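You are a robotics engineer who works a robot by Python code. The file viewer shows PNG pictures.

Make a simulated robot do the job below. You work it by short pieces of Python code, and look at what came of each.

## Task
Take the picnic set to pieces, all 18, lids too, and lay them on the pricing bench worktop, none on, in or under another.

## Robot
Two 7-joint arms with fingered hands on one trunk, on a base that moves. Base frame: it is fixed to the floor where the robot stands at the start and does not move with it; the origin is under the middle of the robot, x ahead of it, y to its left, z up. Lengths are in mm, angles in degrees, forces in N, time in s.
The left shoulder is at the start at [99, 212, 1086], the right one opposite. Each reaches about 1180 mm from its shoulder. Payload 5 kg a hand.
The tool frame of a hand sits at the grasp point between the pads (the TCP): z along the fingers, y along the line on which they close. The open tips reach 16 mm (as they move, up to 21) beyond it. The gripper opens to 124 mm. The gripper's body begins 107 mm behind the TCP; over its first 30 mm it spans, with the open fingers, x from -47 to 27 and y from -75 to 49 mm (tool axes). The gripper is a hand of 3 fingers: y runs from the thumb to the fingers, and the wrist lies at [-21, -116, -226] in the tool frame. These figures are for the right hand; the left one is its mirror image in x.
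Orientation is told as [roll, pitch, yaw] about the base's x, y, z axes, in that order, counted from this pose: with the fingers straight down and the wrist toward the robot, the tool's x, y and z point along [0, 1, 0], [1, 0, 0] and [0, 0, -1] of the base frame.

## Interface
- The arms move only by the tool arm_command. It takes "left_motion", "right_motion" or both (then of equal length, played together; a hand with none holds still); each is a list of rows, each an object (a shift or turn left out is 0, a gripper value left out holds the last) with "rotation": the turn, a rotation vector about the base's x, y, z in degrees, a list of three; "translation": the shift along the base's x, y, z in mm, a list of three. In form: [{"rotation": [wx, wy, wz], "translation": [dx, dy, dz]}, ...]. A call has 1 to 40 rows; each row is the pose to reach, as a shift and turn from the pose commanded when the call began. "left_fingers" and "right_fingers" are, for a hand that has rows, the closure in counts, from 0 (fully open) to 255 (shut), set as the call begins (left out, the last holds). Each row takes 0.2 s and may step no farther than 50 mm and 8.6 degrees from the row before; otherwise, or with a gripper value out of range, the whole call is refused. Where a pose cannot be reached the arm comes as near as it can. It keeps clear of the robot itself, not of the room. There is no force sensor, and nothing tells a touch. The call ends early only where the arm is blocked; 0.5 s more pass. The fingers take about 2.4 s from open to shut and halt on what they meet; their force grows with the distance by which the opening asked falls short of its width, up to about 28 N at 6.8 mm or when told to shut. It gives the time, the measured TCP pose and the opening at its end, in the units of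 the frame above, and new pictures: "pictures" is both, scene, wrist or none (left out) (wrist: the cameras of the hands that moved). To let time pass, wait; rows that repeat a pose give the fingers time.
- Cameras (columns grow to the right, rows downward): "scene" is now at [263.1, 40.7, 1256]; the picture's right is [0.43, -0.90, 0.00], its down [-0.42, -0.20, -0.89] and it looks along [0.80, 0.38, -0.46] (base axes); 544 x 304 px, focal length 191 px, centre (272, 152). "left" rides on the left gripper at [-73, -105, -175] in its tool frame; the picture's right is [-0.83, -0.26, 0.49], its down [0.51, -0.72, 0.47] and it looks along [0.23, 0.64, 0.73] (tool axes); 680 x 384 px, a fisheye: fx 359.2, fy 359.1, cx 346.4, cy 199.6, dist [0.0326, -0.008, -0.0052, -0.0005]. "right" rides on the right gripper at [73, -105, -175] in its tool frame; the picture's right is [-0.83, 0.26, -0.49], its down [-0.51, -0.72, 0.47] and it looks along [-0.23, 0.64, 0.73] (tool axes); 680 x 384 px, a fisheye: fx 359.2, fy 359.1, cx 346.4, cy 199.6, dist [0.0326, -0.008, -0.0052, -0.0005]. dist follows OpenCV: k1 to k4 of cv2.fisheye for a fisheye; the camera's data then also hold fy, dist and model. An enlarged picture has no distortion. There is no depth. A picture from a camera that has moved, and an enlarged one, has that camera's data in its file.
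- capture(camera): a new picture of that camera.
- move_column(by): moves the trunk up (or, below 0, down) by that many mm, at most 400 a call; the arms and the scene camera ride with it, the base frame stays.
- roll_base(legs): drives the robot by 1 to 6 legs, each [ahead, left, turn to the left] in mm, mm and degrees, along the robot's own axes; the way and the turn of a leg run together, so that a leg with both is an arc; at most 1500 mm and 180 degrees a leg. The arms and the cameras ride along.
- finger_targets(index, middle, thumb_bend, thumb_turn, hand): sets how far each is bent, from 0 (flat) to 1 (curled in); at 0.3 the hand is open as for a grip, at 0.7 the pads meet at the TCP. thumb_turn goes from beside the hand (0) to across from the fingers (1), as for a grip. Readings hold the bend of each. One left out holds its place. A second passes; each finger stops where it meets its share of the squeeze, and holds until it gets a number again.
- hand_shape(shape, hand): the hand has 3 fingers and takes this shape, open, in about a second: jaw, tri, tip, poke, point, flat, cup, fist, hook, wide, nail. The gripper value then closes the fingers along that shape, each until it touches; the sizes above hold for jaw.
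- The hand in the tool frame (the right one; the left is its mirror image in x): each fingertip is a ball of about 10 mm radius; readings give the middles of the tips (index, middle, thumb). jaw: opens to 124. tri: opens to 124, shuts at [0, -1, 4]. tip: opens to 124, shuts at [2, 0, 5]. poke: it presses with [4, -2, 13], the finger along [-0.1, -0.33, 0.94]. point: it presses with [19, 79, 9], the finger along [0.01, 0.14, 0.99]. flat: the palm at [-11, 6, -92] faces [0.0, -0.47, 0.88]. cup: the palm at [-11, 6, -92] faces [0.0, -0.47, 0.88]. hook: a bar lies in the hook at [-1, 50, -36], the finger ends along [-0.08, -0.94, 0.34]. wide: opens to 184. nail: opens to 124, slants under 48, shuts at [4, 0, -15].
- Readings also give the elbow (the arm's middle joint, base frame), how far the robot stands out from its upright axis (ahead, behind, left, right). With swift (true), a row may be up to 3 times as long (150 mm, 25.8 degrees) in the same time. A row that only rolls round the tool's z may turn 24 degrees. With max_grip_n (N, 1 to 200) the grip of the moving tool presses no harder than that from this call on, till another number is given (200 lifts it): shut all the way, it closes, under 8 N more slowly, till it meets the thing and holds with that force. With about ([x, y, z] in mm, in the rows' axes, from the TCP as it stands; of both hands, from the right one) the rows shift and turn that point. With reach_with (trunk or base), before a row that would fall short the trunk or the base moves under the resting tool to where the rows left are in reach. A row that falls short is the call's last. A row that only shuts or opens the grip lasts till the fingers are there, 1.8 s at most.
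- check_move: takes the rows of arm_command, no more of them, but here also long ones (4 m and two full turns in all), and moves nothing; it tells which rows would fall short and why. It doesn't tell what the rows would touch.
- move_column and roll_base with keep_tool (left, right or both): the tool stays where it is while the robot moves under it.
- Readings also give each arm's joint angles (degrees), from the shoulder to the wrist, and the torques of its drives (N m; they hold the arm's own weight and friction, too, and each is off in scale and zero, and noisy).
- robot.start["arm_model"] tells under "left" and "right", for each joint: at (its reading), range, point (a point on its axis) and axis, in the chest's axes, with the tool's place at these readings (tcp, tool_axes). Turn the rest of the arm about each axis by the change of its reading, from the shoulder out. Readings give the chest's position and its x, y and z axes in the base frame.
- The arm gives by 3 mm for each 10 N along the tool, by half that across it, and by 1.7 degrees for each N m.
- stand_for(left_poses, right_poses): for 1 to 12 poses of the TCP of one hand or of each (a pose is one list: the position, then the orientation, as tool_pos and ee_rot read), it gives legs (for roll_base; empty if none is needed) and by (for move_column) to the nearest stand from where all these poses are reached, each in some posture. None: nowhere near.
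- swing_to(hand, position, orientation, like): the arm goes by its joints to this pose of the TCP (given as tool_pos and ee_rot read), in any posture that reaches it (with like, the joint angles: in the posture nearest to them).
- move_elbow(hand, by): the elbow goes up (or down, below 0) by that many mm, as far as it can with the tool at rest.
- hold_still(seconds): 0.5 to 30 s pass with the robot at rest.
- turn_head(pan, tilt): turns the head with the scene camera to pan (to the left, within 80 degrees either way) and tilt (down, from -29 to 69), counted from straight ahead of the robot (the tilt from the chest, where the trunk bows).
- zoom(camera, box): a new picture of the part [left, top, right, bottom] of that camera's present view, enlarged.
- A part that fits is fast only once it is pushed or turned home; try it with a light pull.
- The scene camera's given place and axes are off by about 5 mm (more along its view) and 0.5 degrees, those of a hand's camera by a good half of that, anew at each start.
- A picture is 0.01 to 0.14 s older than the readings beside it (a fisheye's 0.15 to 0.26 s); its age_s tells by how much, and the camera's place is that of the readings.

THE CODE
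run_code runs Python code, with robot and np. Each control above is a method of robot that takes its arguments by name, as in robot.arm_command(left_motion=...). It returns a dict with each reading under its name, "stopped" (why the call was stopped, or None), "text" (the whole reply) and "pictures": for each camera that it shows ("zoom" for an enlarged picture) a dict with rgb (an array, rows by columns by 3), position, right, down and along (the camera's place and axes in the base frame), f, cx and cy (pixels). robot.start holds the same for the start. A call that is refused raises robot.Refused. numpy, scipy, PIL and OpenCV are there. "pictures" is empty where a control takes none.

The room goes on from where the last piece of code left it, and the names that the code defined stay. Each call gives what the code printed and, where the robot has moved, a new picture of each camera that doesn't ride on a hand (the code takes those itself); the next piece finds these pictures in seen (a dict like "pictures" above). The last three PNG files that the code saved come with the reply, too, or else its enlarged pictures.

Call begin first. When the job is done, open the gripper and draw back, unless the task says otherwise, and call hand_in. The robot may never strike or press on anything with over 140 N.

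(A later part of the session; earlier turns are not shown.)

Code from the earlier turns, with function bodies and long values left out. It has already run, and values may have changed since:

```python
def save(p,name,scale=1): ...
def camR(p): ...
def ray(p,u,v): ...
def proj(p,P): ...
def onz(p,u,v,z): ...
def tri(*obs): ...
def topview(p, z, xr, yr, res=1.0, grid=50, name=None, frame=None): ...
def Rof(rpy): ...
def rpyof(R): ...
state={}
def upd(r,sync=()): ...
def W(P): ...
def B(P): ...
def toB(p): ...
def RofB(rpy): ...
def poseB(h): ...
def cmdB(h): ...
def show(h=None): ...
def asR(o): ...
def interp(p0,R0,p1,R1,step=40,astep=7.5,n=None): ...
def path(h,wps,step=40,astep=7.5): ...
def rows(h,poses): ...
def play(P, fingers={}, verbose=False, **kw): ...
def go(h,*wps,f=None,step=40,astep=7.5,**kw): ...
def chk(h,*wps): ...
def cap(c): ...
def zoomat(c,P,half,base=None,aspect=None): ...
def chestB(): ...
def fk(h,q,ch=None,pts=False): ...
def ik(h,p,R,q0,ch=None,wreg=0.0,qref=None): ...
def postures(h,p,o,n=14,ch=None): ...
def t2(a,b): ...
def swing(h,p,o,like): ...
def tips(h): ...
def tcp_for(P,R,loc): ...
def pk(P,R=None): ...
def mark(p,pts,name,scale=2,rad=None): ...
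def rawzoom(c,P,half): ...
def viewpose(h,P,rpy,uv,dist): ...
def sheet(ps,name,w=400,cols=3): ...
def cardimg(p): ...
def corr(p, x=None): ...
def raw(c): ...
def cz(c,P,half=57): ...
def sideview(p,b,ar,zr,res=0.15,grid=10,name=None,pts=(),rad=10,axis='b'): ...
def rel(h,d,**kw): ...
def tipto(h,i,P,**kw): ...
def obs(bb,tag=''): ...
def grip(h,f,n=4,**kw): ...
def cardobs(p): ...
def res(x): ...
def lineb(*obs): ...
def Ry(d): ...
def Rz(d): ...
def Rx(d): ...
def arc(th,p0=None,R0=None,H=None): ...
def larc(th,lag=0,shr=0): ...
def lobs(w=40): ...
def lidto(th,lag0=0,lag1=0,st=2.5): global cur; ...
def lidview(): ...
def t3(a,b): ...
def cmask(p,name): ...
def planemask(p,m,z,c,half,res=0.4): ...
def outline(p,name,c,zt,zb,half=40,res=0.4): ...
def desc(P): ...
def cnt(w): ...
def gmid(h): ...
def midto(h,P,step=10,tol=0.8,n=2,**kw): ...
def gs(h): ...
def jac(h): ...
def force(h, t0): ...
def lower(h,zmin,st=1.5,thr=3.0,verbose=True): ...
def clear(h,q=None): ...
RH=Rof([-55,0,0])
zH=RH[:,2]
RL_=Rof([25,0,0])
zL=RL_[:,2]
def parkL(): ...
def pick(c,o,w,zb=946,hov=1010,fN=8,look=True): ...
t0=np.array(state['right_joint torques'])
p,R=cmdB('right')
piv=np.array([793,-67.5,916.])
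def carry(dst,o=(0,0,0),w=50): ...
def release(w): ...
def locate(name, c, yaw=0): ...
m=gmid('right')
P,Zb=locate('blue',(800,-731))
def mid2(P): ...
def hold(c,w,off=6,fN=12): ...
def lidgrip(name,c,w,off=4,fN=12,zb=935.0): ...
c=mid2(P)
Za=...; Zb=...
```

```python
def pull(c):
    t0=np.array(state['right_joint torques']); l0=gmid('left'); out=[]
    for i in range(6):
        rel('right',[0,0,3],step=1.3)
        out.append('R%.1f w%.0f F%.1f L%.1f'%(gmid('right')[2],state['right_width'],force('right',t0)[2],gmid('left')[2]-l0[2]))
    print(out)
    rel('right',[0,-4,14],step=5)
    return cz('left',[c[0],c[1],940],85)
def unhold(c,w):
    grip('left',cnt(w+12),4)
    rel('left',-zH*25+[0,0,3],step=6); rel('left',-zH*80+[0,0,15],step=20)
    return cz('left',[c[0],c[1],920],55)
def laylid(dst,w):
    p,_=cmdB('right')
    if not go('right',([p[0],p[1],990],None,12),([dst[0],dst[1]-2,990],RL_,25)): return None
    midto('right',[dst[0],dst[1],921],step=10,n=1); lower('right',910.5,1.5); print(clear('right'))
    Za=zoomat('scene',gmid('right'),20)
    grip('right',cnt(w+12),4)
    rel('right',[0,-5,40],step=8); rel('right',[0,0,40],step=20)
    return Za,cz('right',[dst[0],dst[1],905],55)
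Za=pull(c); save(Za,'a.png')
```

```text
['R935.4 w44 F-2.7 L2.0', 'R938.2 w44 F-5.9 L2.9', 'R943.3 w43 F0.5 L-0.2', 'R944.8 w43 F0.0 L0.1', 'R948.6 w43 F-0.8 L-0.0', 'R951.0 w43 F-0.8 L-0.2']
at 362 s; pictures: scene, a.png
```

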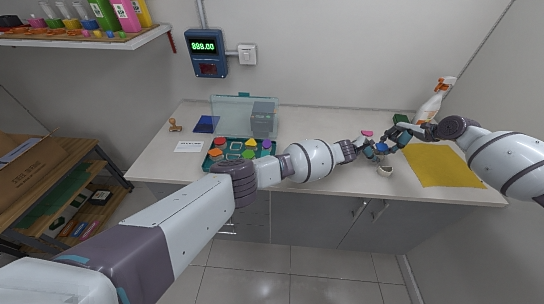

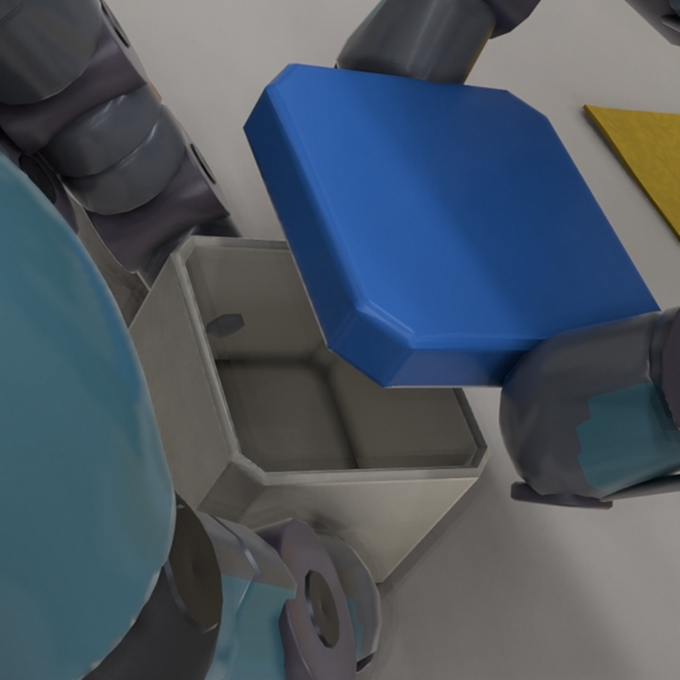

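```python
rel('right',[0,-5,20],step=10)
Za=unhold(c,49.6); Zb,Zc=laylid((965,-652),49.6); sheet([Za,Zb,Zc],'a.png',500,3)
```

```text
lower ['z920.2 e-0.2 F0.6', 'z918.4 e-0.5 F-0.1', 'z917.5 e0.1 F0.2', 'z915.8 e-0.1 F-0.8', 'z915.5 e1.1 F-0.4', 'z913.5 e0.6 F0.3', 'z913.0 e1.8 F2.6', 'z912.9 e3.2 F7.1']
{'bench': 95, 'case': 423, 'caselid': 405, 'wall': 323, 'printer': 425}
at 381 s; pictures: scene, a.png
```

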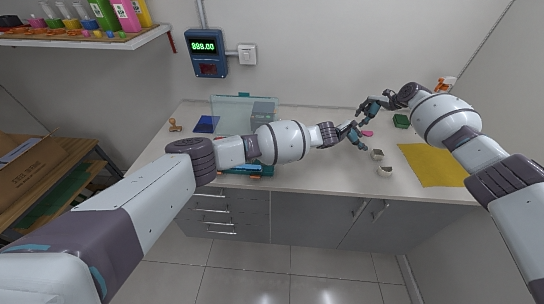

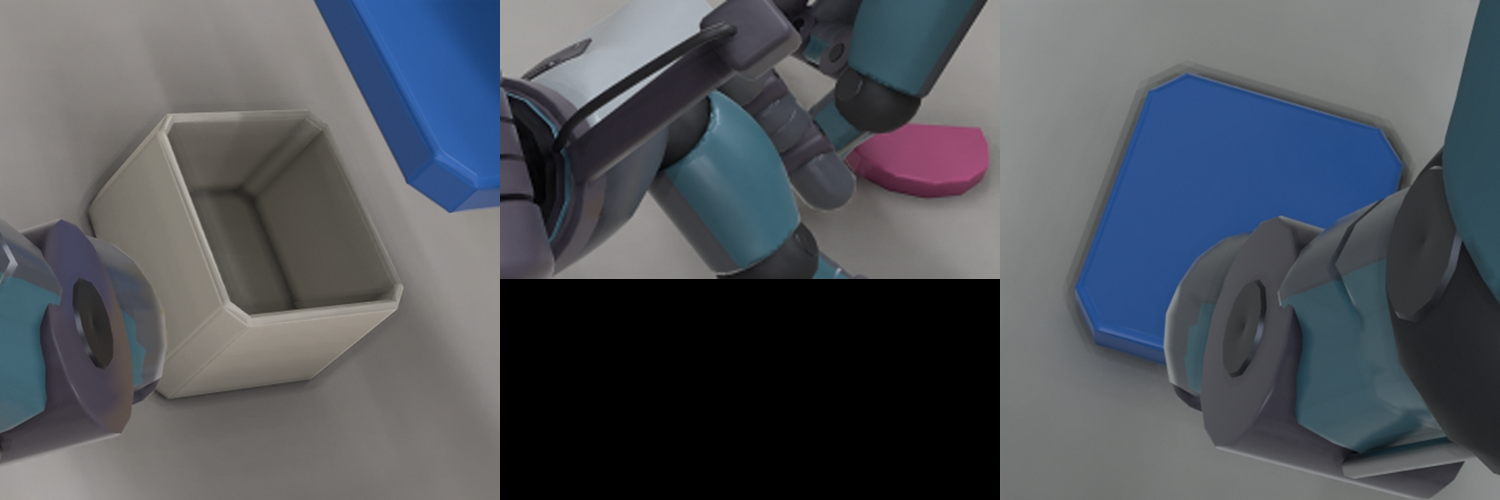

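```python
def parkL():
    p,R=cmdB('left'); wp=[]
    if p[1]<-150: wp+=[([min(p[0],720),min(p[1]+120,-200),1090],[-35,0,-5])]
    wp+=[([680,-50,1120],[-10,-5,-25]),([700,250,1090],[0,-15,-45])]
    return go('left',*wp,step=45)
def tocase(o):
    p,_=cmdB('right')
    ok=go('right',([min(p[0],820),min(p[1],-420),1050],[10,0,0]),([730,-330,1040],o),step=45)
    upd(robot.hand_shape(shape='tri',hand='right')); return ok
parkL(); tocase([0,0,30]); go('right',([740,-170,1020],[0,0,60]),f=cnt(58)); show('right')
pick((792.1,-144.7),[0,0,60],48.5,946.5)
Za=cz('left',[790,-141,945],45); Zb=cz('right',[790,-141,945],75); sheet([Za,Zb],'a.png',600,2)
```

```text
right B [ 741.7 -169.3 1018.3] [-0.1 -0.1 60.1] err [ 1.7  0.7 -1.7] w 58.7 q [74.4, 21.7, -74.4, 87.4, 67.6, -58.5, 2.2] elb [ 466.7 -654.5 1213.9]
right mid [ 791.1 -144.6  946.8] tips [[800.6, -104.8, 946.0], [821.7, -116.4, 945.4], [771.1, -178.7, 947.8]] w 58.7 err [ 1.2  0.7 -1.4] tq [60.65, -6.86, 13.18, 4.82, -0.15, 1.2, 0.44]
F [ 0.6 -1.1  1.5] {'bench': 142, 'case': 93, 'caselid': 20, 'wall': 487, 'printer': 89}
at 398 s; pictures: scene, a.png
```

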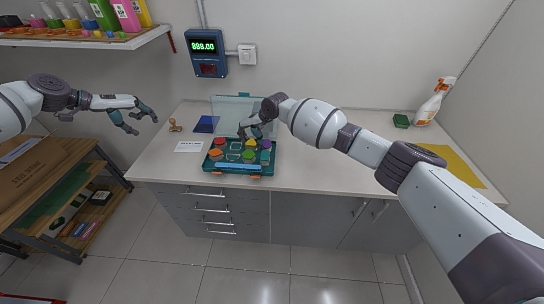

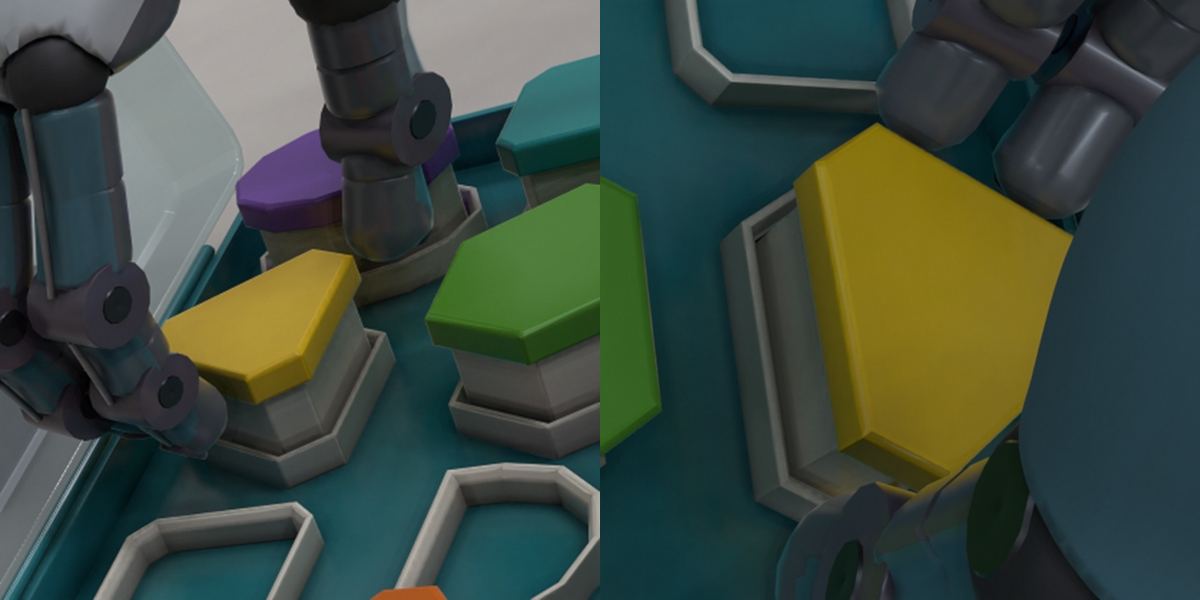

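```python
def lift(w):
    grip('right',255,3,max_grip_n=8); w1=state['right_width']; t0=np.array(state['right_joint torques'])
    rel('right',[0,0,20],step=3); print('width',w1,state['right_width'],'F',force('right',t0))
    return abs(state['right_width']-w)<10
def fetch(name,w,dst,o=(0,0,0)):
    if not lift(w): print('BAD GRIP'); return None
    Za=cz('left',gmid('right')-[0,0,15],45)
    if not carry(dst,o): return None
    Zb=zoomat('scene',gmid('right'),22)
    release(w); go('right',([dst[0]+20,dst[1]-70,1030],[0,10,10]),step=30); upd(robot.hand_shape(shape='tip',hand='right'))
    P,Zc=locate(name,dst); sheet([Za,Zb,topview(Zc,936,(dst[0]-45,dst[0]+45),(dst[1]-45,dst[1]+45),0.18,10)],'a.png',500,3)
    return P
P=fetch('yellow',48.5,(700,-636))
```

```text
width 43.5 44.0 F [ 0.  -0.1 -0.3]
lower ['z941.6 e-1.1 F0.5', 'z941.6 e0.2 F0.3', 'z938.9 e-1.0 F0.3', 'z938.7 e0.3 F2.0', 'z935.1 e-1.8 F-0.4', 'z934.3 e-1.3 F0.3', 'z933.8 e-0.3 F4.0']
right mid [ 701.  -636.5  933.8] tips [[733.3, -624.2, 932.5], [734.3, -648.8, 933.2], [668.1, -636.6, 934.7]] w 43.4 err [ 1.5  0.  -0.4] tq [36.25, 19.57, 13.3, 2.93, -1.03, 0.84, 0.37]
{'bench': 129, 'case': 348, 'caselid': 364, 'wall': 163, 'printer': 408}
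yellow a 677.6..726.0 b -664.0..-609.6  mid (701.8,-636.8) size 48.4 x 54.4 cen (705.8,-636.7)
at 419 s; pictures: scene, a.png
```

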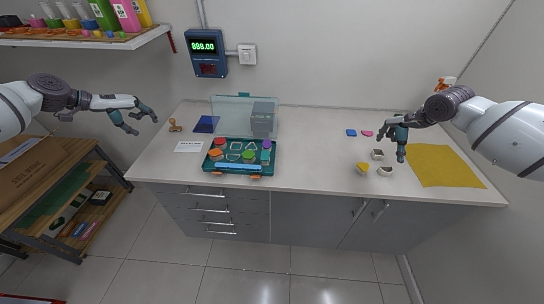

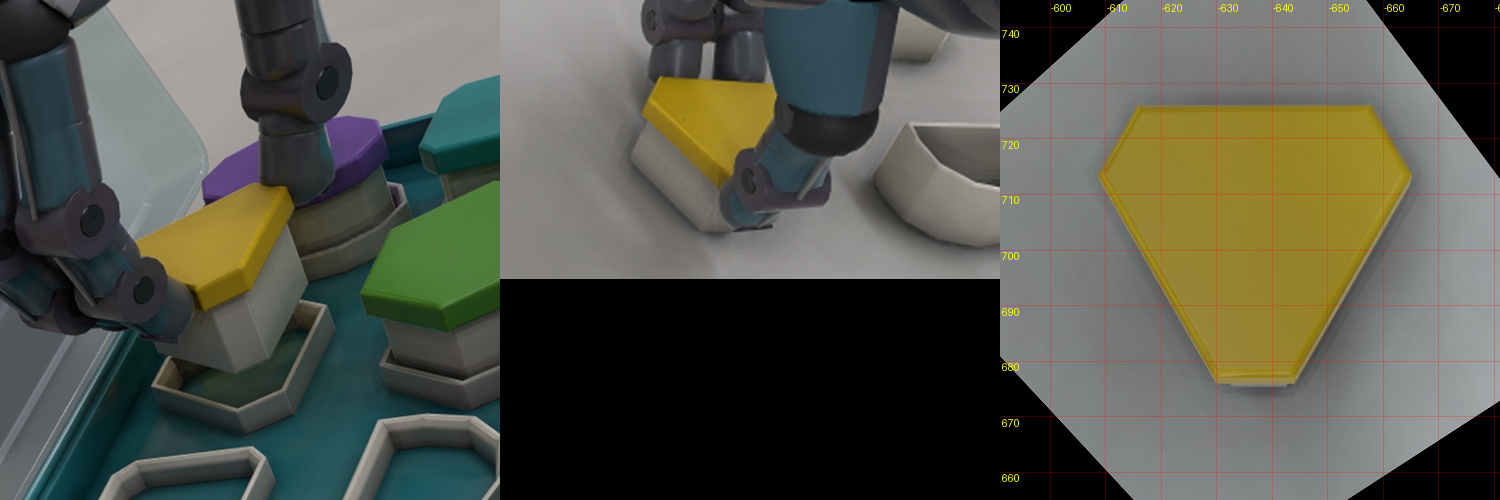

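```python
def both(name,P,oh=6,ol=4):
    global c,w
    c=mid2(P); w=np.ptp(P[:,0])
    if not hold(c,w,oh): return False
    Za=lidgrip(name,c,w,ol)
    if Za is None: return False
    Zb=cz('left',[c[0],c[1],935],80); Zc=zoomat('scene',[c[0],c[1],935],22); sheet([Za,Zb,Zc],'a.png',500,3); return True
both('yellow',P,4.5,3.5)
```

```text
{'bench': 124, 'case': 113, 'caselid': 189, 'wall': 673, 'printer': 245}
F [-0.1  0.5 -0. ] {'bench': 48, 'case': 62, 'caselid': 244, 'wall': 586, 'printer': 298}
left mid [ 702.3 -632.8  915.5] tips [[730.5, -634.5, 915.1], [699.0, -567.8, 946.1], [674.1, -631.1, 915.9]] w 39.0 err [ 1.6 -0.1  1. ] tq [35.82, -4.39, 15.17, 8.57, -1.01, 0.94, -0.23]
yellow a 679.0..728.6 b -664.4..-609.6  mid (703.8,-637.0) size 49.6 x 54.8 cen (707.5,-636.6)
right mid [ 702.7 -642.4  936.7] tips [[743.6, -641.7, 936.0], [699.7, -680.1, 987.3], [661.8, -643.2, 937.3]] w 60.3 err [ 1.  -0.4 -0.2] tq [37.62, 26.22, 14.22, 3.25, -0.33, 1.4, 0.25]
right mid [ 702.3 -641.7  937.2] tips [[734.6, -640.8, 936.8], [698.7, -683.7, 993.3], [670.1, -642.7, 937.6]] w 44.3 err [ 1.1 -0.3 -0.3] tq [37.67, 26.64, 14.67, 2.97, -0.39, 1.59, 0.4]
at 443 s; pictures: scene, a.png
```

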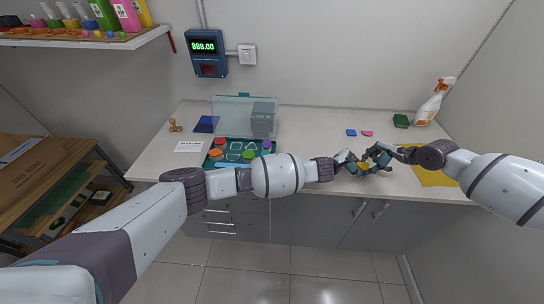

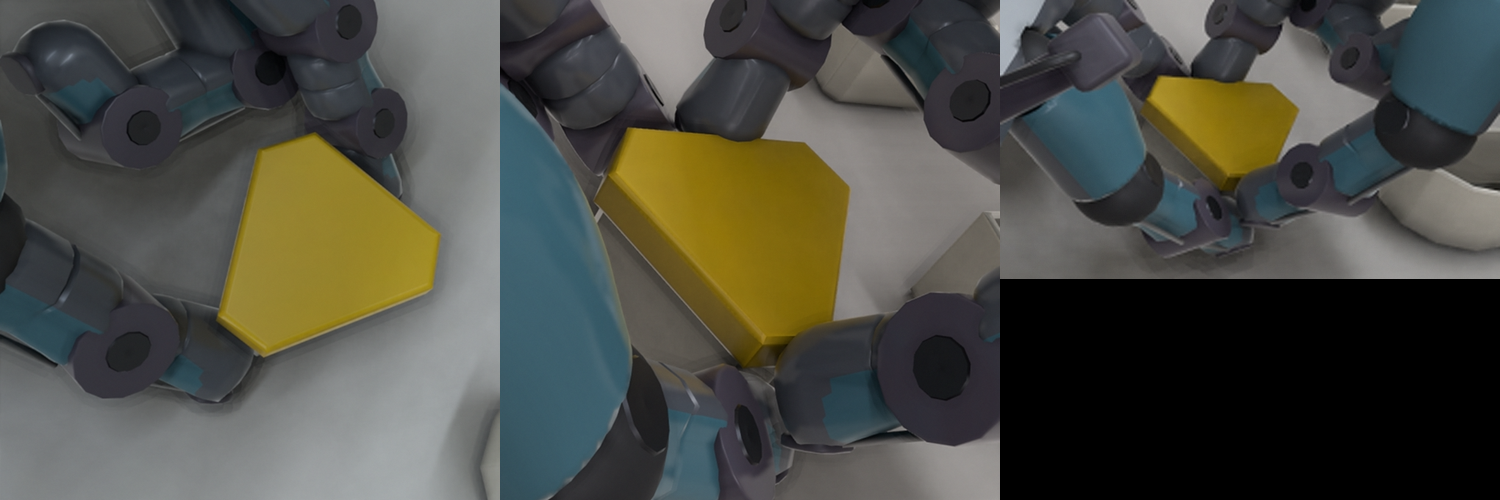

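```python
Za=pull(c); Zc=zoomat('scene',[c[0],c[1],940],22); sheet([Za,Zc],'a.png',600,2)
```

```text
['R939.3 w44 F-3.3 L0.4', 'R940.8 w44 F-4.9 L1.8', 'R946.3 w44 F-0.0 L-0.6', 'R947.4 w43 F-1.0 L-0.3', 'R951.5 w43 F-1.1 L-0.3', 'R954.3 w43 F-0.6 L-0.4']
at 450 s; pictures: scene, a.png
```

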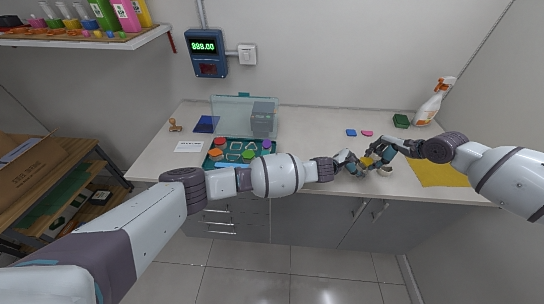

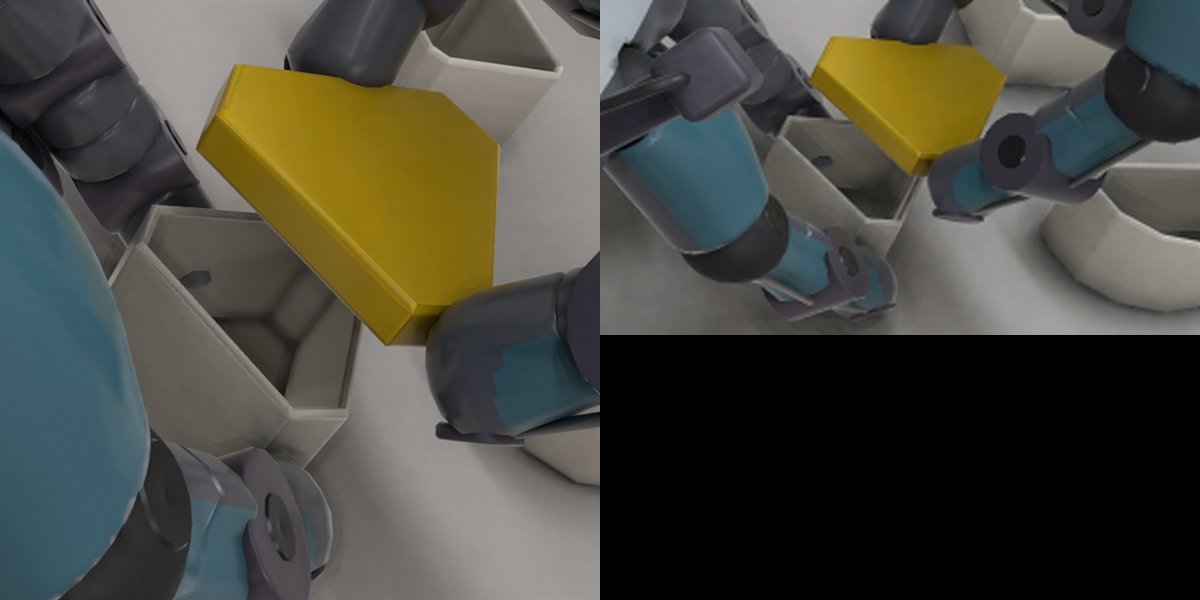

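```python
def finish(dst):
    rel('right',[0,-5,20],step=10)
    dz=912.5-gmid('left')[2]
    if dz<-0.7: rel('left',[0,0,max(dz,-2.5)],step=2)
    Za=unhold(c,w); parkL()
    out=laylid(dst,w)
    if out is None: return False
    sheet([Za,out[0],out[1]],'b.png',500,3); return True
if finish((965,-570)):
    tocase([0,0,10])
    pick((718.3,-141),[0,0,0],51.5,946.5)
    Za=cz('left',[718,-141,945],45); Zb=cz('right',[718,-141,945],75); sheet([Za,Zb],'a.png',600,2)
```

```text
lower ['z919.1 e0.2 F-0.9', 'z917.0 e-0.4 F-1.1', 'z915.2 e-0.7 F-1.6', 'z913.8 e-0.6 F-1.2', 'z914.2 e1.3 F0.1', 'z914.3 e2.6 F3.5']
{'bench': 95, 'case': 343, 'caselid': 320, 'wall': 352, 'printer': 341}
right mid [ 718.8 -141.1  946.5] tips [[758.2, -129.1, 946.3], [759.8, -153.7, 946.1], [678.7, -140.9, 946.7]] w 60.7 err [ 2.9  1.1 -2. ] tq [54.48, -7.64, 13.04, 4.98, -1.85, 0.5, 0.47]
F [-0.6 -0.3  1.7] {'bench': 142, 'case': 93, 'caselid': 109, 'wall': 500, 'printer': 170}
at 486 s; pictures: scene, b.png, a.png
```

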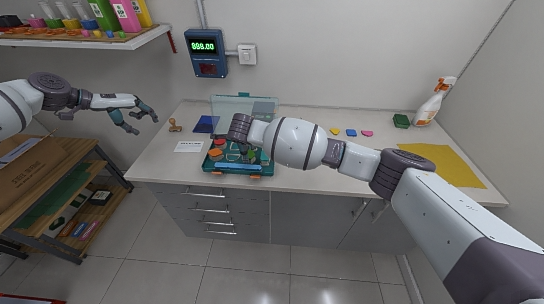

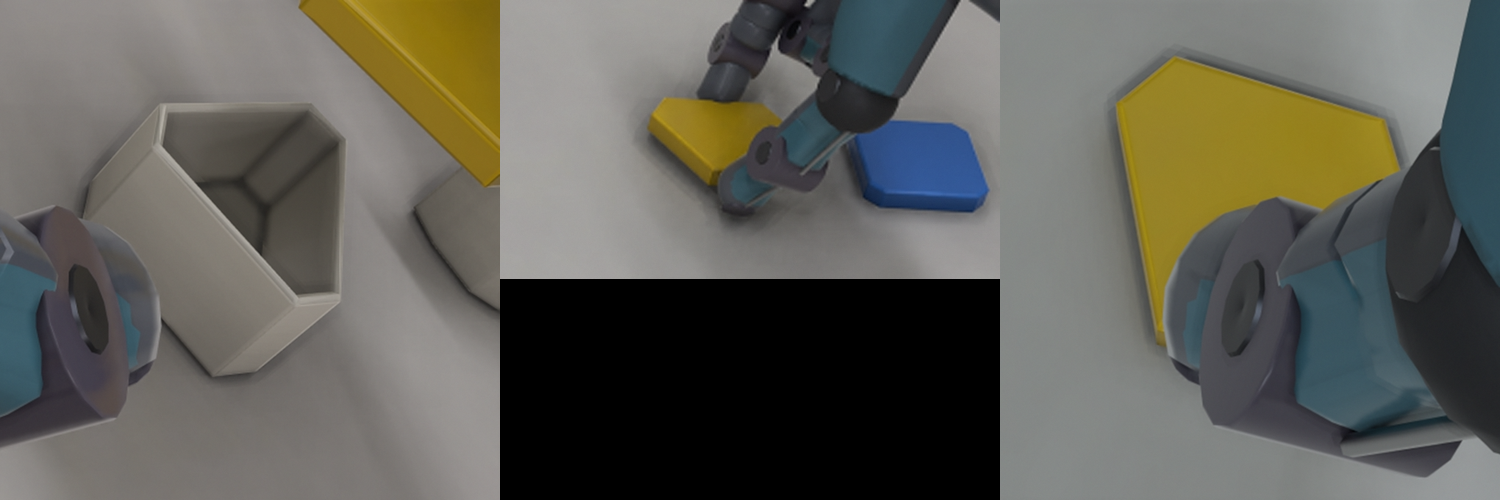

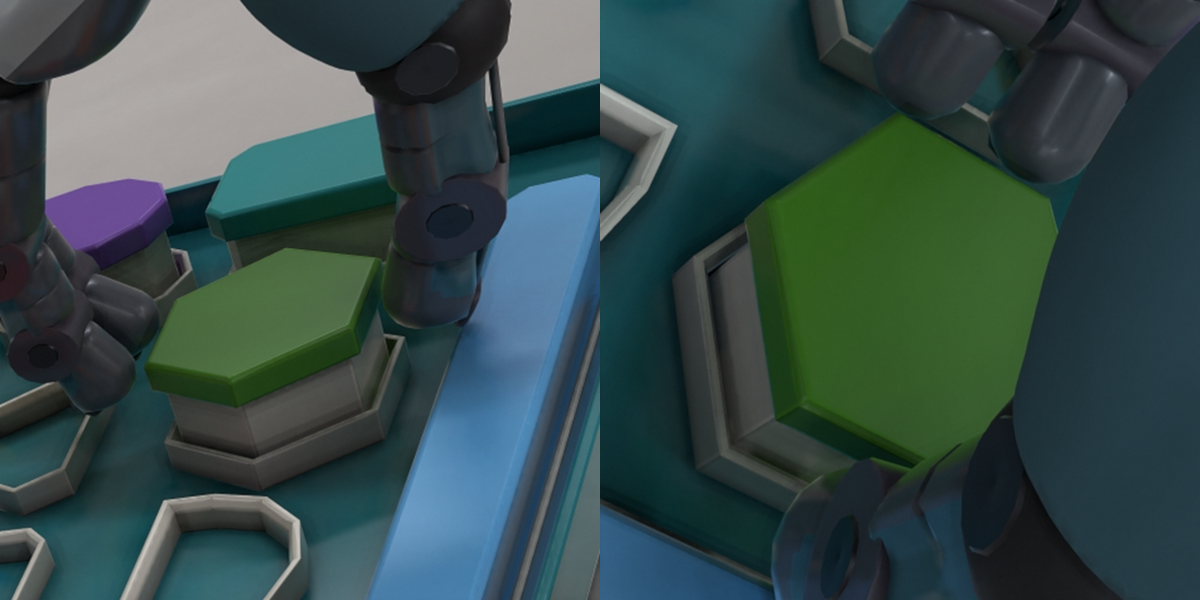

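```python
P=fetch('green',51.5,(805,-636))
import shutil
if P is not None:
    shutil.copy('a.png','b.png'); both('green',P,7,4)
```

```text
width 47.2 47.8 F [-0.7  0.1 -0.2]
lower ['z941.4 e0.3 F-2.1', 'z939.1 e-0.5 F-2.6', 'z940.7 e2.6 F-1.8', 'z936.3 e-0.3 F-1.2', 'z933.7 e-0.3 F-2.5', 'z934.9 e2.4 F-0.6', 'z935.1 e3.0 F2.0', 'z933.8 e3.2 F4.9']
right mid [ 805.5 -639.2  933.8] tips [[839.5, -626.6, 932.5], [839.5, -652.2, 934.1], [771.4, -639.0, 934.3]] w 49.1 err [ 2.1 -0.8  1.1] tq [43.75, 12.88, 12.22, 2.55, -0.94, 0.74, 0.42]
{'bench': 127, 'case': 351, 'caselid': 336, 'wall': 207, 'printer': 371}
green a 781.4..833.4 b -667.6..-608.8  mid (807.4,-638.2) size 52.0 x 58.8 cen (807.5,-638.2)
{'bench': 125, 'case': 115, 'caselid': 117, 'wall': 675, 'printer': 176}
F [-0.5  0.3  0.7] {'bench': 48, 'case': 57, 'caselid': 164, 'wall': 589, 'printer': 220}
left mid [ 806.8 -630.7  915.5] tips [[837.7, -632.1, 915.1], [804.3, -564.9, 945.3], [775.8, -629.4, 915.9]] w 41.6 err [1.6 0.1 0.6] tq [41.24, -4.35, 14.97, 6.38, -0.62, 1.22, -0.27]
green a 782.2..834.6 b -668.6..-609.8  mid (808.4,-639.2) size 52.4 x 58.8 cen (808.3,-639.2)
right mid [ 808.1 -644.8  936.5] tips [[849.7, -644.3, 936.0], [805.0, -682.5, 986.5], [766.4, -645.2, 937.0]] w 64.2 err [ 2.5  0.3 -1.2] tq [46.6, 20.84, 14.28, 4.14, -0.33, 1.56, 0.38]
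right mid [ 806.9 -643.6  937. ] tips [[839.9, -642.5, 936.4], [804.2, -686.7, 995.4], [773.9, -644.7, 937.5]] w 47.2 err [ 2.5  0.3 -1.3] tq [48.34, 20.78, 14.95, 3.1, -0.05, 1.5, 0.33]
at 530 s; pictures: scene, b.png, a.png
```

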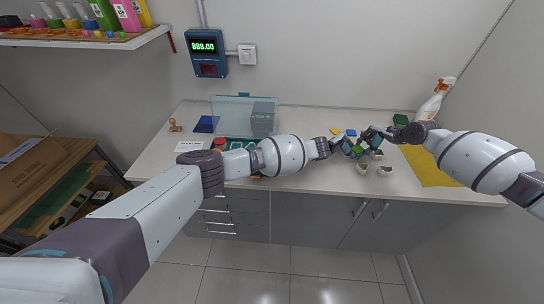

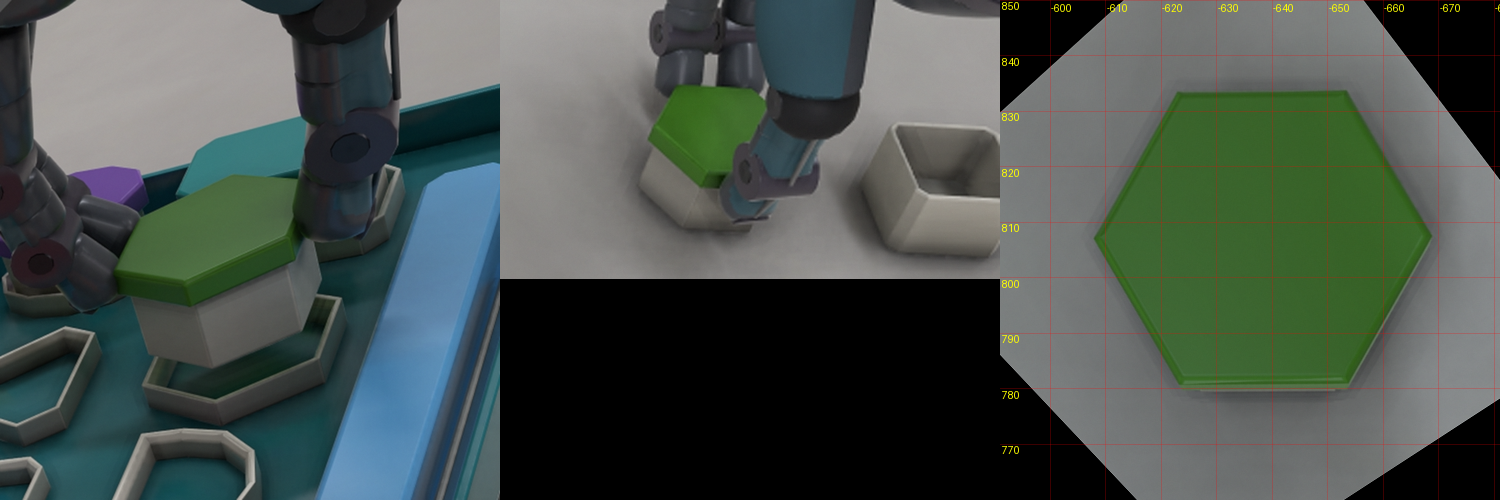

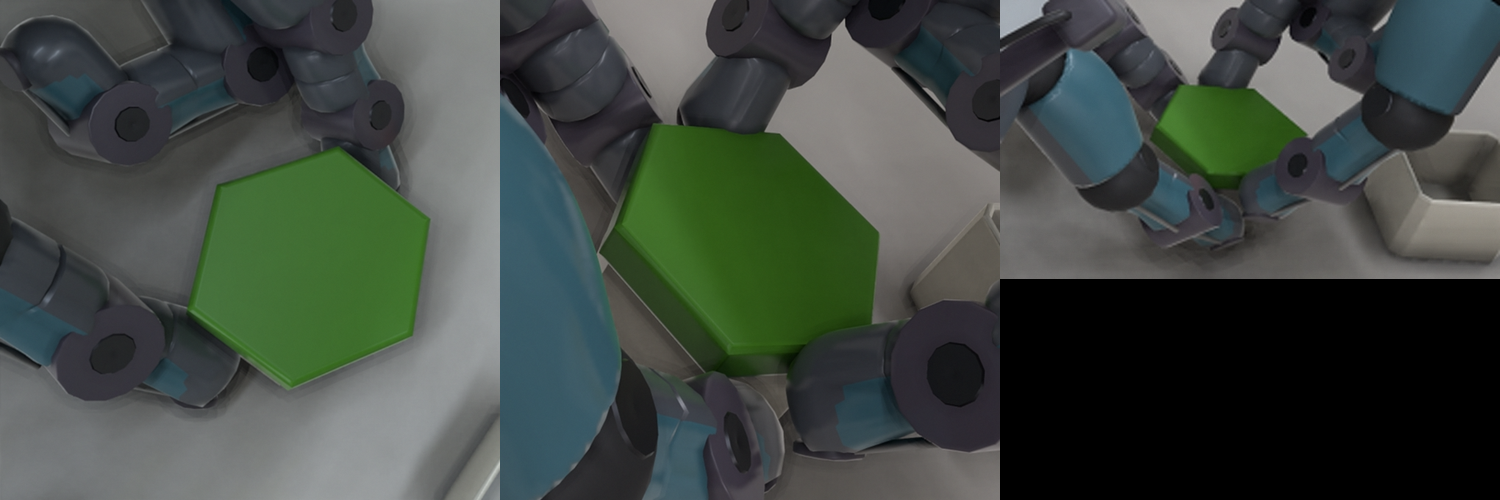

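```python
Za=pull(c); Zc=zoomat('scene',[c[0],c[1],940],22); sheet([Za,Zc],'a.png',500,2)
```

```text
['R938.3 w47 F-1.2 L0.3', 'R941.5 w46 F-3.5 L3.4', 'R945.6 w46 F1.5 L-0.4', 'R947.9 w47 F1.1 L-0.3', 'R950.7 w46 F2.1 L-0.2', 'R954.7 w46 F1.6 L-0.3']
at 537 s; pictures: scene, a.png
```

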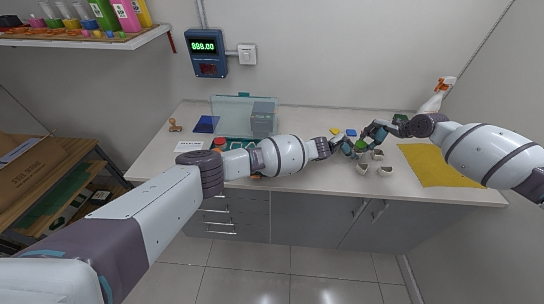

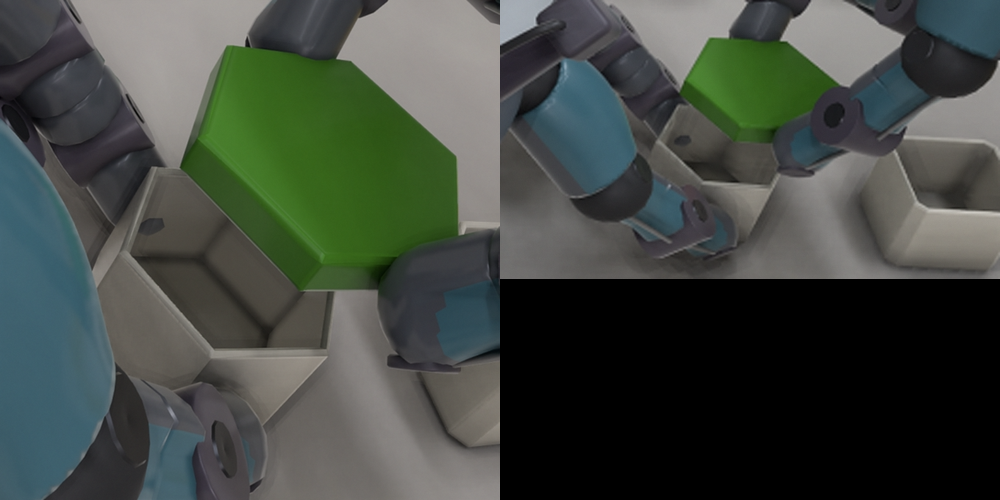

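```python
if finish((965,-485)):
    tocase([0,0,45]); go('right',([720,-260,1020],[0,0,90]),f=cnt(46)); show('right')
    pick((718.0,-215.3),[0,0,90],37.5,946.5)
    Za=cz('left',[718,-215,945],45); Zb=cz('right',[718,-215,945],75); sheet([Za,Zb],'a.png',600,2)
```

```text
lower ['z917.6 e0.1 F0.2', 'z916.1 e0.1 F-1.4', 'z913.7 e-0.8 F0.0', 'z913.6 e0.6 F0.7', 'z913.3 e1.8 F4.7']
{'bench': 94, 'case': 267, 'caselid': 239, 'wall': 371, 'printer': 259}
right B [ 721.9 -258.2 1017.6] [ 0.1 -0.1 90.2] err [ 1.9  1.8 -2.4] w 48.8 q [78.5, 29.1, -78.6, 84.4, 98.1, -61.6, -42.6] elb [ 453.3 -712.1 1248.3]
right mid [ 719.  -213.7  947.6] tips [[707.5, -179.8, 947.5], [730.7, -179.9, 947.7], [718.9, -247.5, 947.6]] w 46.0 err [ 1.2  2.1 -1.1] tq [59.32, -1.76, 14.22, 3.98, 0.31, 1.05, 0.4]
F [-0.4 -0.2  0.3] {'bench': 143, 'case': 94, 'caselid': 69, 'wall': 415, 'printer': 141}
at 571 s; pictures: scene, b.png, a.png
```

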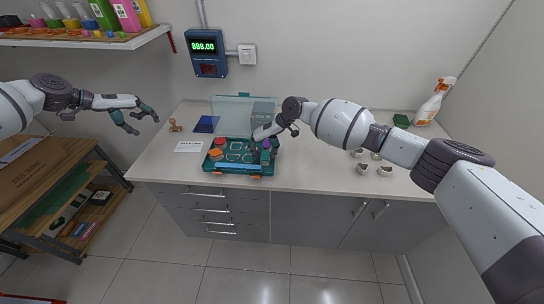

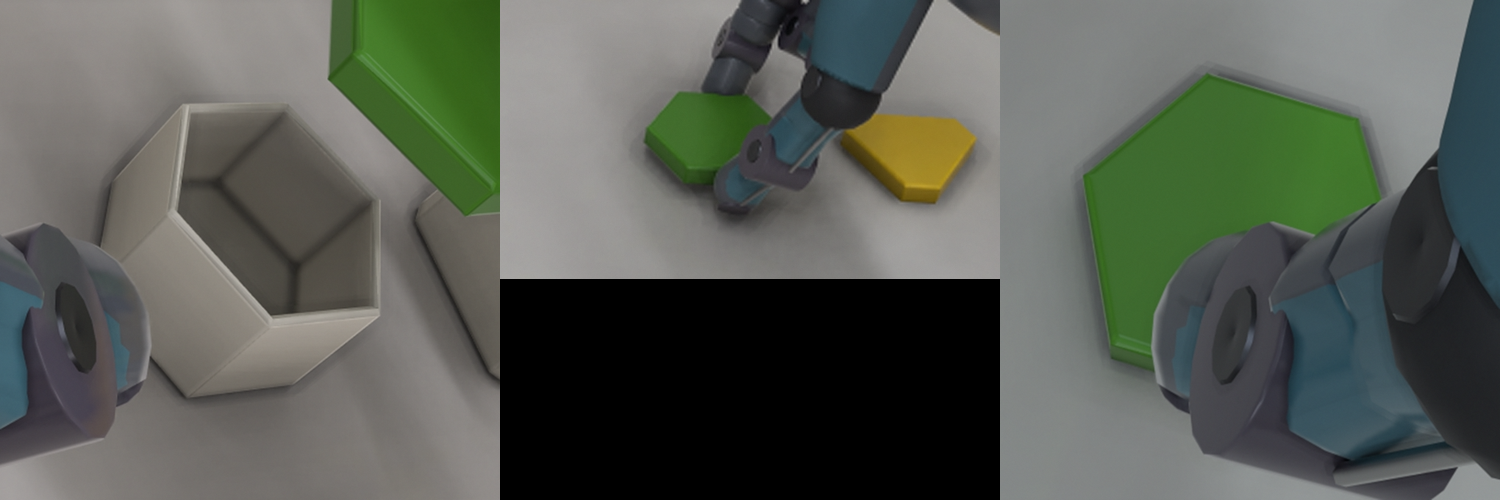

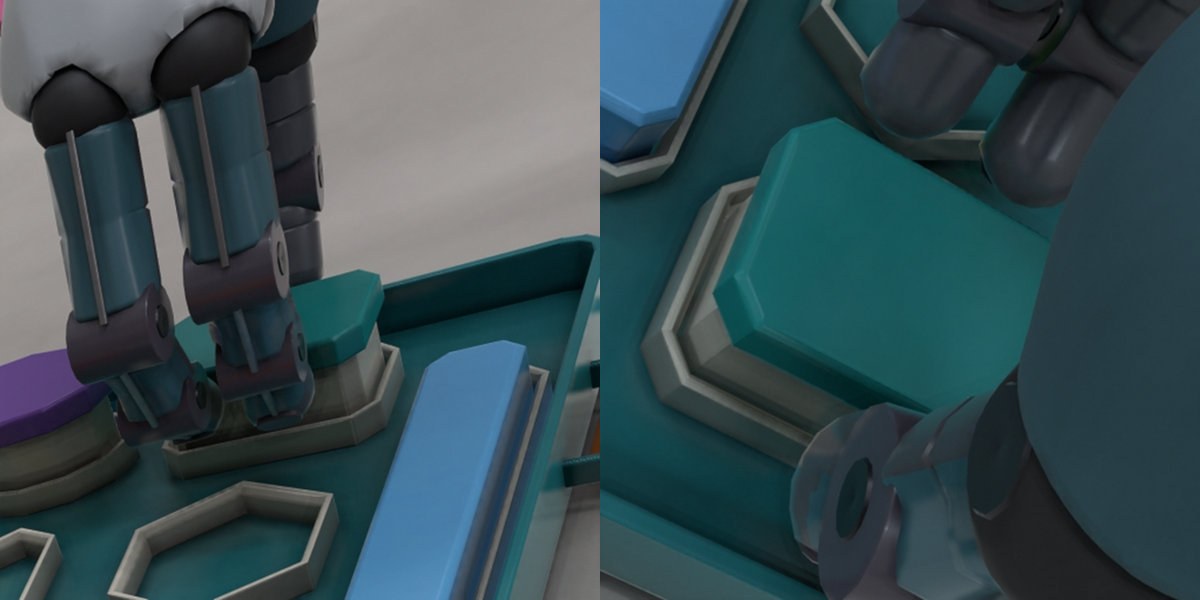

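```python
rel('right',[0,-1,-1],step=2)
P=fetch('teal',37.5,(700,-541))
if P is not None:
    shutil.copy('a.png','b.png')
    if abs(np.ptp(P[:,0])-37.5)<4: both('teal',P,8,4)
```

```text
width 33.8 33.0 F [ 0.5 -0.4 -0. ]
lower ['z939.4 e-0.2 F1.0', 'z938.2 e0.1 F0.9', 'z938.2 e1.6 F1.6', 'z936.7 e1.6 F1.4', 'z934.8 e1.2 F2.0', 'z934.3 e2.2 F4.6']
right mid [ 700.4 -541.3  934.3] tips [[727.1, -528.8, 934.0], [727.6, -553.3, 934.3], [673.4, -541.5, 934.3]] w 31.5 err [1.7 0.6 0.1] tq [40.4, 11.03, 12.88, 2.73, -1.09, 0.51, 0.32]
{'bench': 128, 'case': 259, 'caselid': 280, 'wall': 196, 'printer': 329}
teal a 683.6..721.2 b -570.2..-510.6  mid (702.4,-540.4) size 37.6 x 59.6 cen (702.5,-540.4)
{'bench': 121, 'case': 88, 'caselid': 135, 'wall': 774, 'printer': 194}
F [ 0.9 -1.  -0. ] {'bench': 46, 'case': 46, 'caselid': 181, 'wall': 689, 'printer': 232}
left mid [ 704.4 -531.6  912.9] tips [[728.1, -532.5, 913.5], [699.4, -466.7, 941.7], [680.6, -530.8, 912.3]] w 27.1 err [1.1 1.2 0.1] tq [35.36, 0.58, 15.89, 8.39, -0.82, 0.95, -0.24]
teal a 686.0..723.6 b -571.6..-512.0  mid (704.8,-541.8) size 37.6 x 59.6 cen (705.0,-541.9)
right mid [ 704.8 -545.5  935.6] tips [[739.1, -544.6, 935.1], [701.5, -583.3, 985.8], [670.5, -546.4, 936.1]] w 49.5 err [ 0.9  0.9 -1.7] tq [40.94, 18.78, 14.61, 3.64, -0.64, 1.39, 0.3]
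right mid [ 702.7 -544.5  935.8] tips [[729.2, -543.2, 935.2], [701.8, -588.1, 996.1], [676.2, -545.7, 936.5]] w 33.8 err [ 1.   0.9 -1.8] tq [40.36, 18.17, 14.97, 3.65, -0.76, 1.41, 0.36]
at 615 s; pictures: scene, b.png, a.png
```

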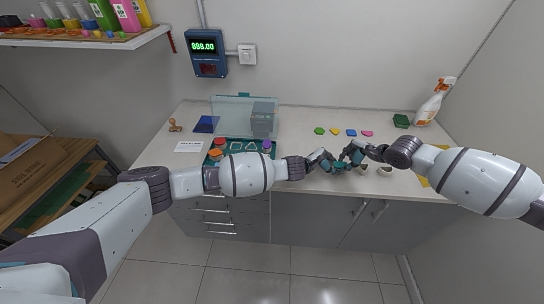

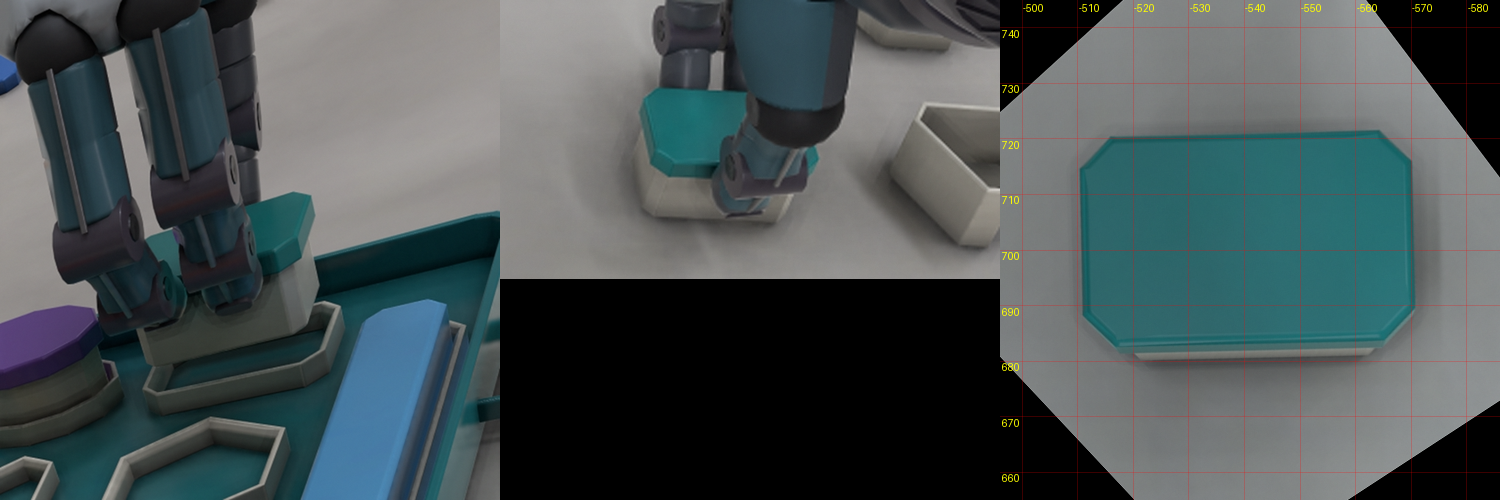

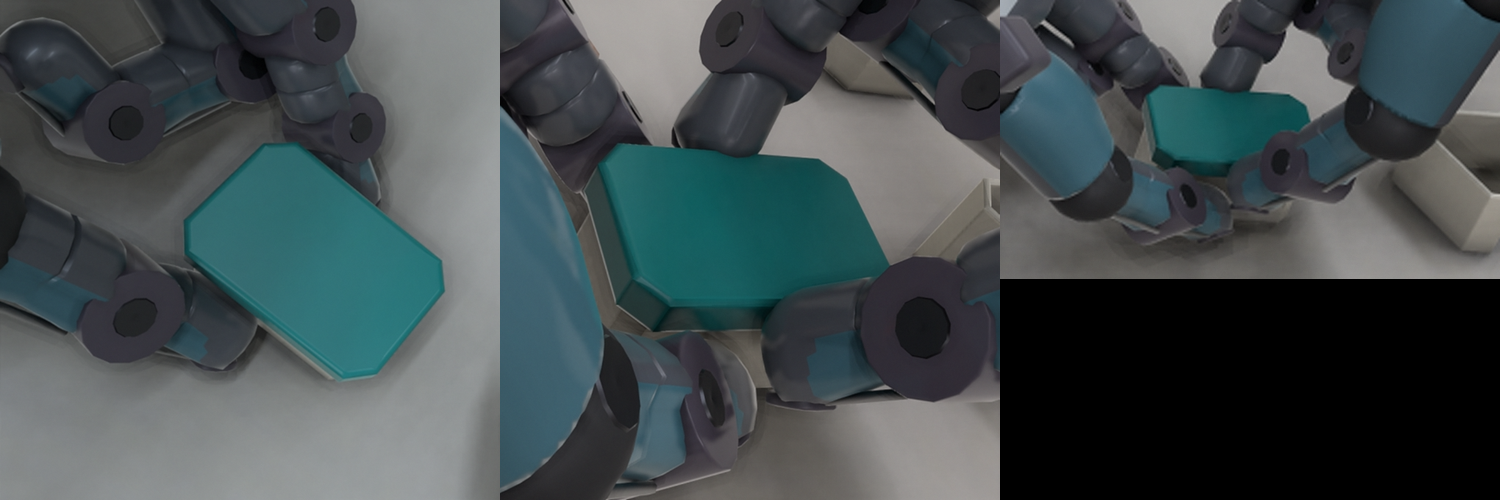

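```python
Za=pull(c); Zc=zoomat('scene',[c[0],c[1],940],22); sheet([Za,Zc],'a.png',500,2)
```

```text
['R938.8 w34 F-3.4 L0.8', 'R940.2 w33 F-6.1 L3.3', 'R945.5 w33 F0.1 L0.2', 'R947.8 w33 F-0.8 L0.2', 'R951.3 w33 F0.0 L0.3', 'R954.4 w33 F0.1 L0.3']
at 622 s; pictures: scene, a.png
```

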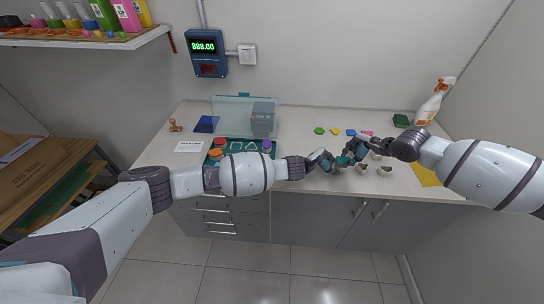

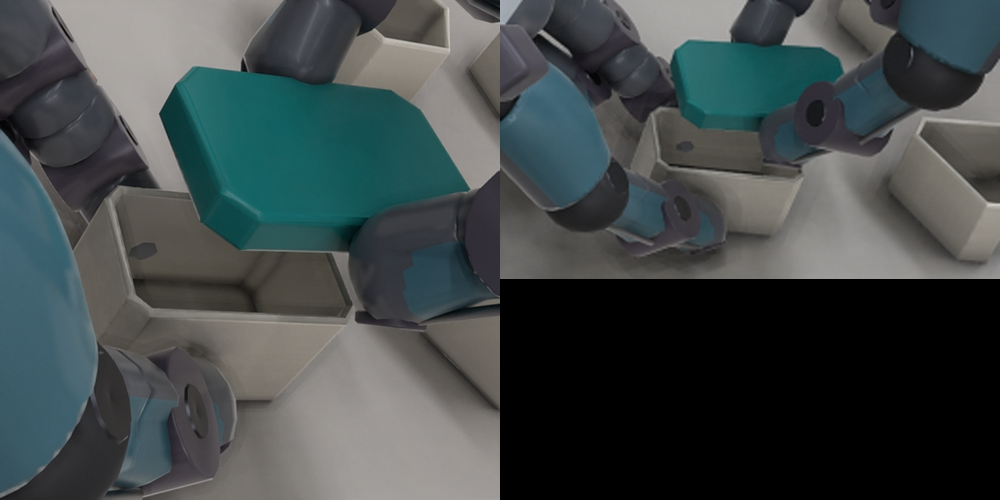

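```python
if finish((965,-400)):
    tocase([0,0,45]); go('right',([740,-240,1010],[0,0,90]),f=cnt(50)); show('right')
    pick((793.0,-215.5),[0,0,90],41,946.0,hov=1000)
    Za=cz('left',[793,-215,945],45); Zb=cz('right',[793,-215,945],75); sheet([Za,Zb],'a.png',600,2)
```

```text
lower ['z920.7 e2.1 F-1.8', 'z918.8 e1.7 F-0.8', 'z916.2 e0.6 F-2.8', 'z913.7 e-0.4 F-2.4', 'z913.5 e0.9 F-2.2', 'z913.0 e1.9 F0.9', 'z913.7 e3.5 F4.4']
{'bench': 92, 'case': 194, 'caselid': 157, 'wall': 405, 'printer': 177}
right B [ 741.8 -238.5 1009.8] [ 0.1 -0.1 89.8] err [ 1.8  1.5 -0.2] w 50.5 q [79.8, 25.6, -81.0, 79.0, 100.0, -60.0, -44.4] elb [ 467.8 -684.4 1254.1]
right mid [ 793.  -216.8  945.8] tips [[780.9, -181.3, 945.5], [805.4, -181.2, 944.8], [792.9, -252.5, 946.5]] w 50.4 err [ 1.1 -0.3 -0.4] tq [63.43, -2.49, 12.59, 3.53, 0.47, 0.74, 0.28]
F [-0.3  0.5  0.5] {'bench': 141, 'case': 92, 'caselid': 0, 'wall': 465, 'printer': 76}
at 659 s; pictures: scene, b.png, a.png
```

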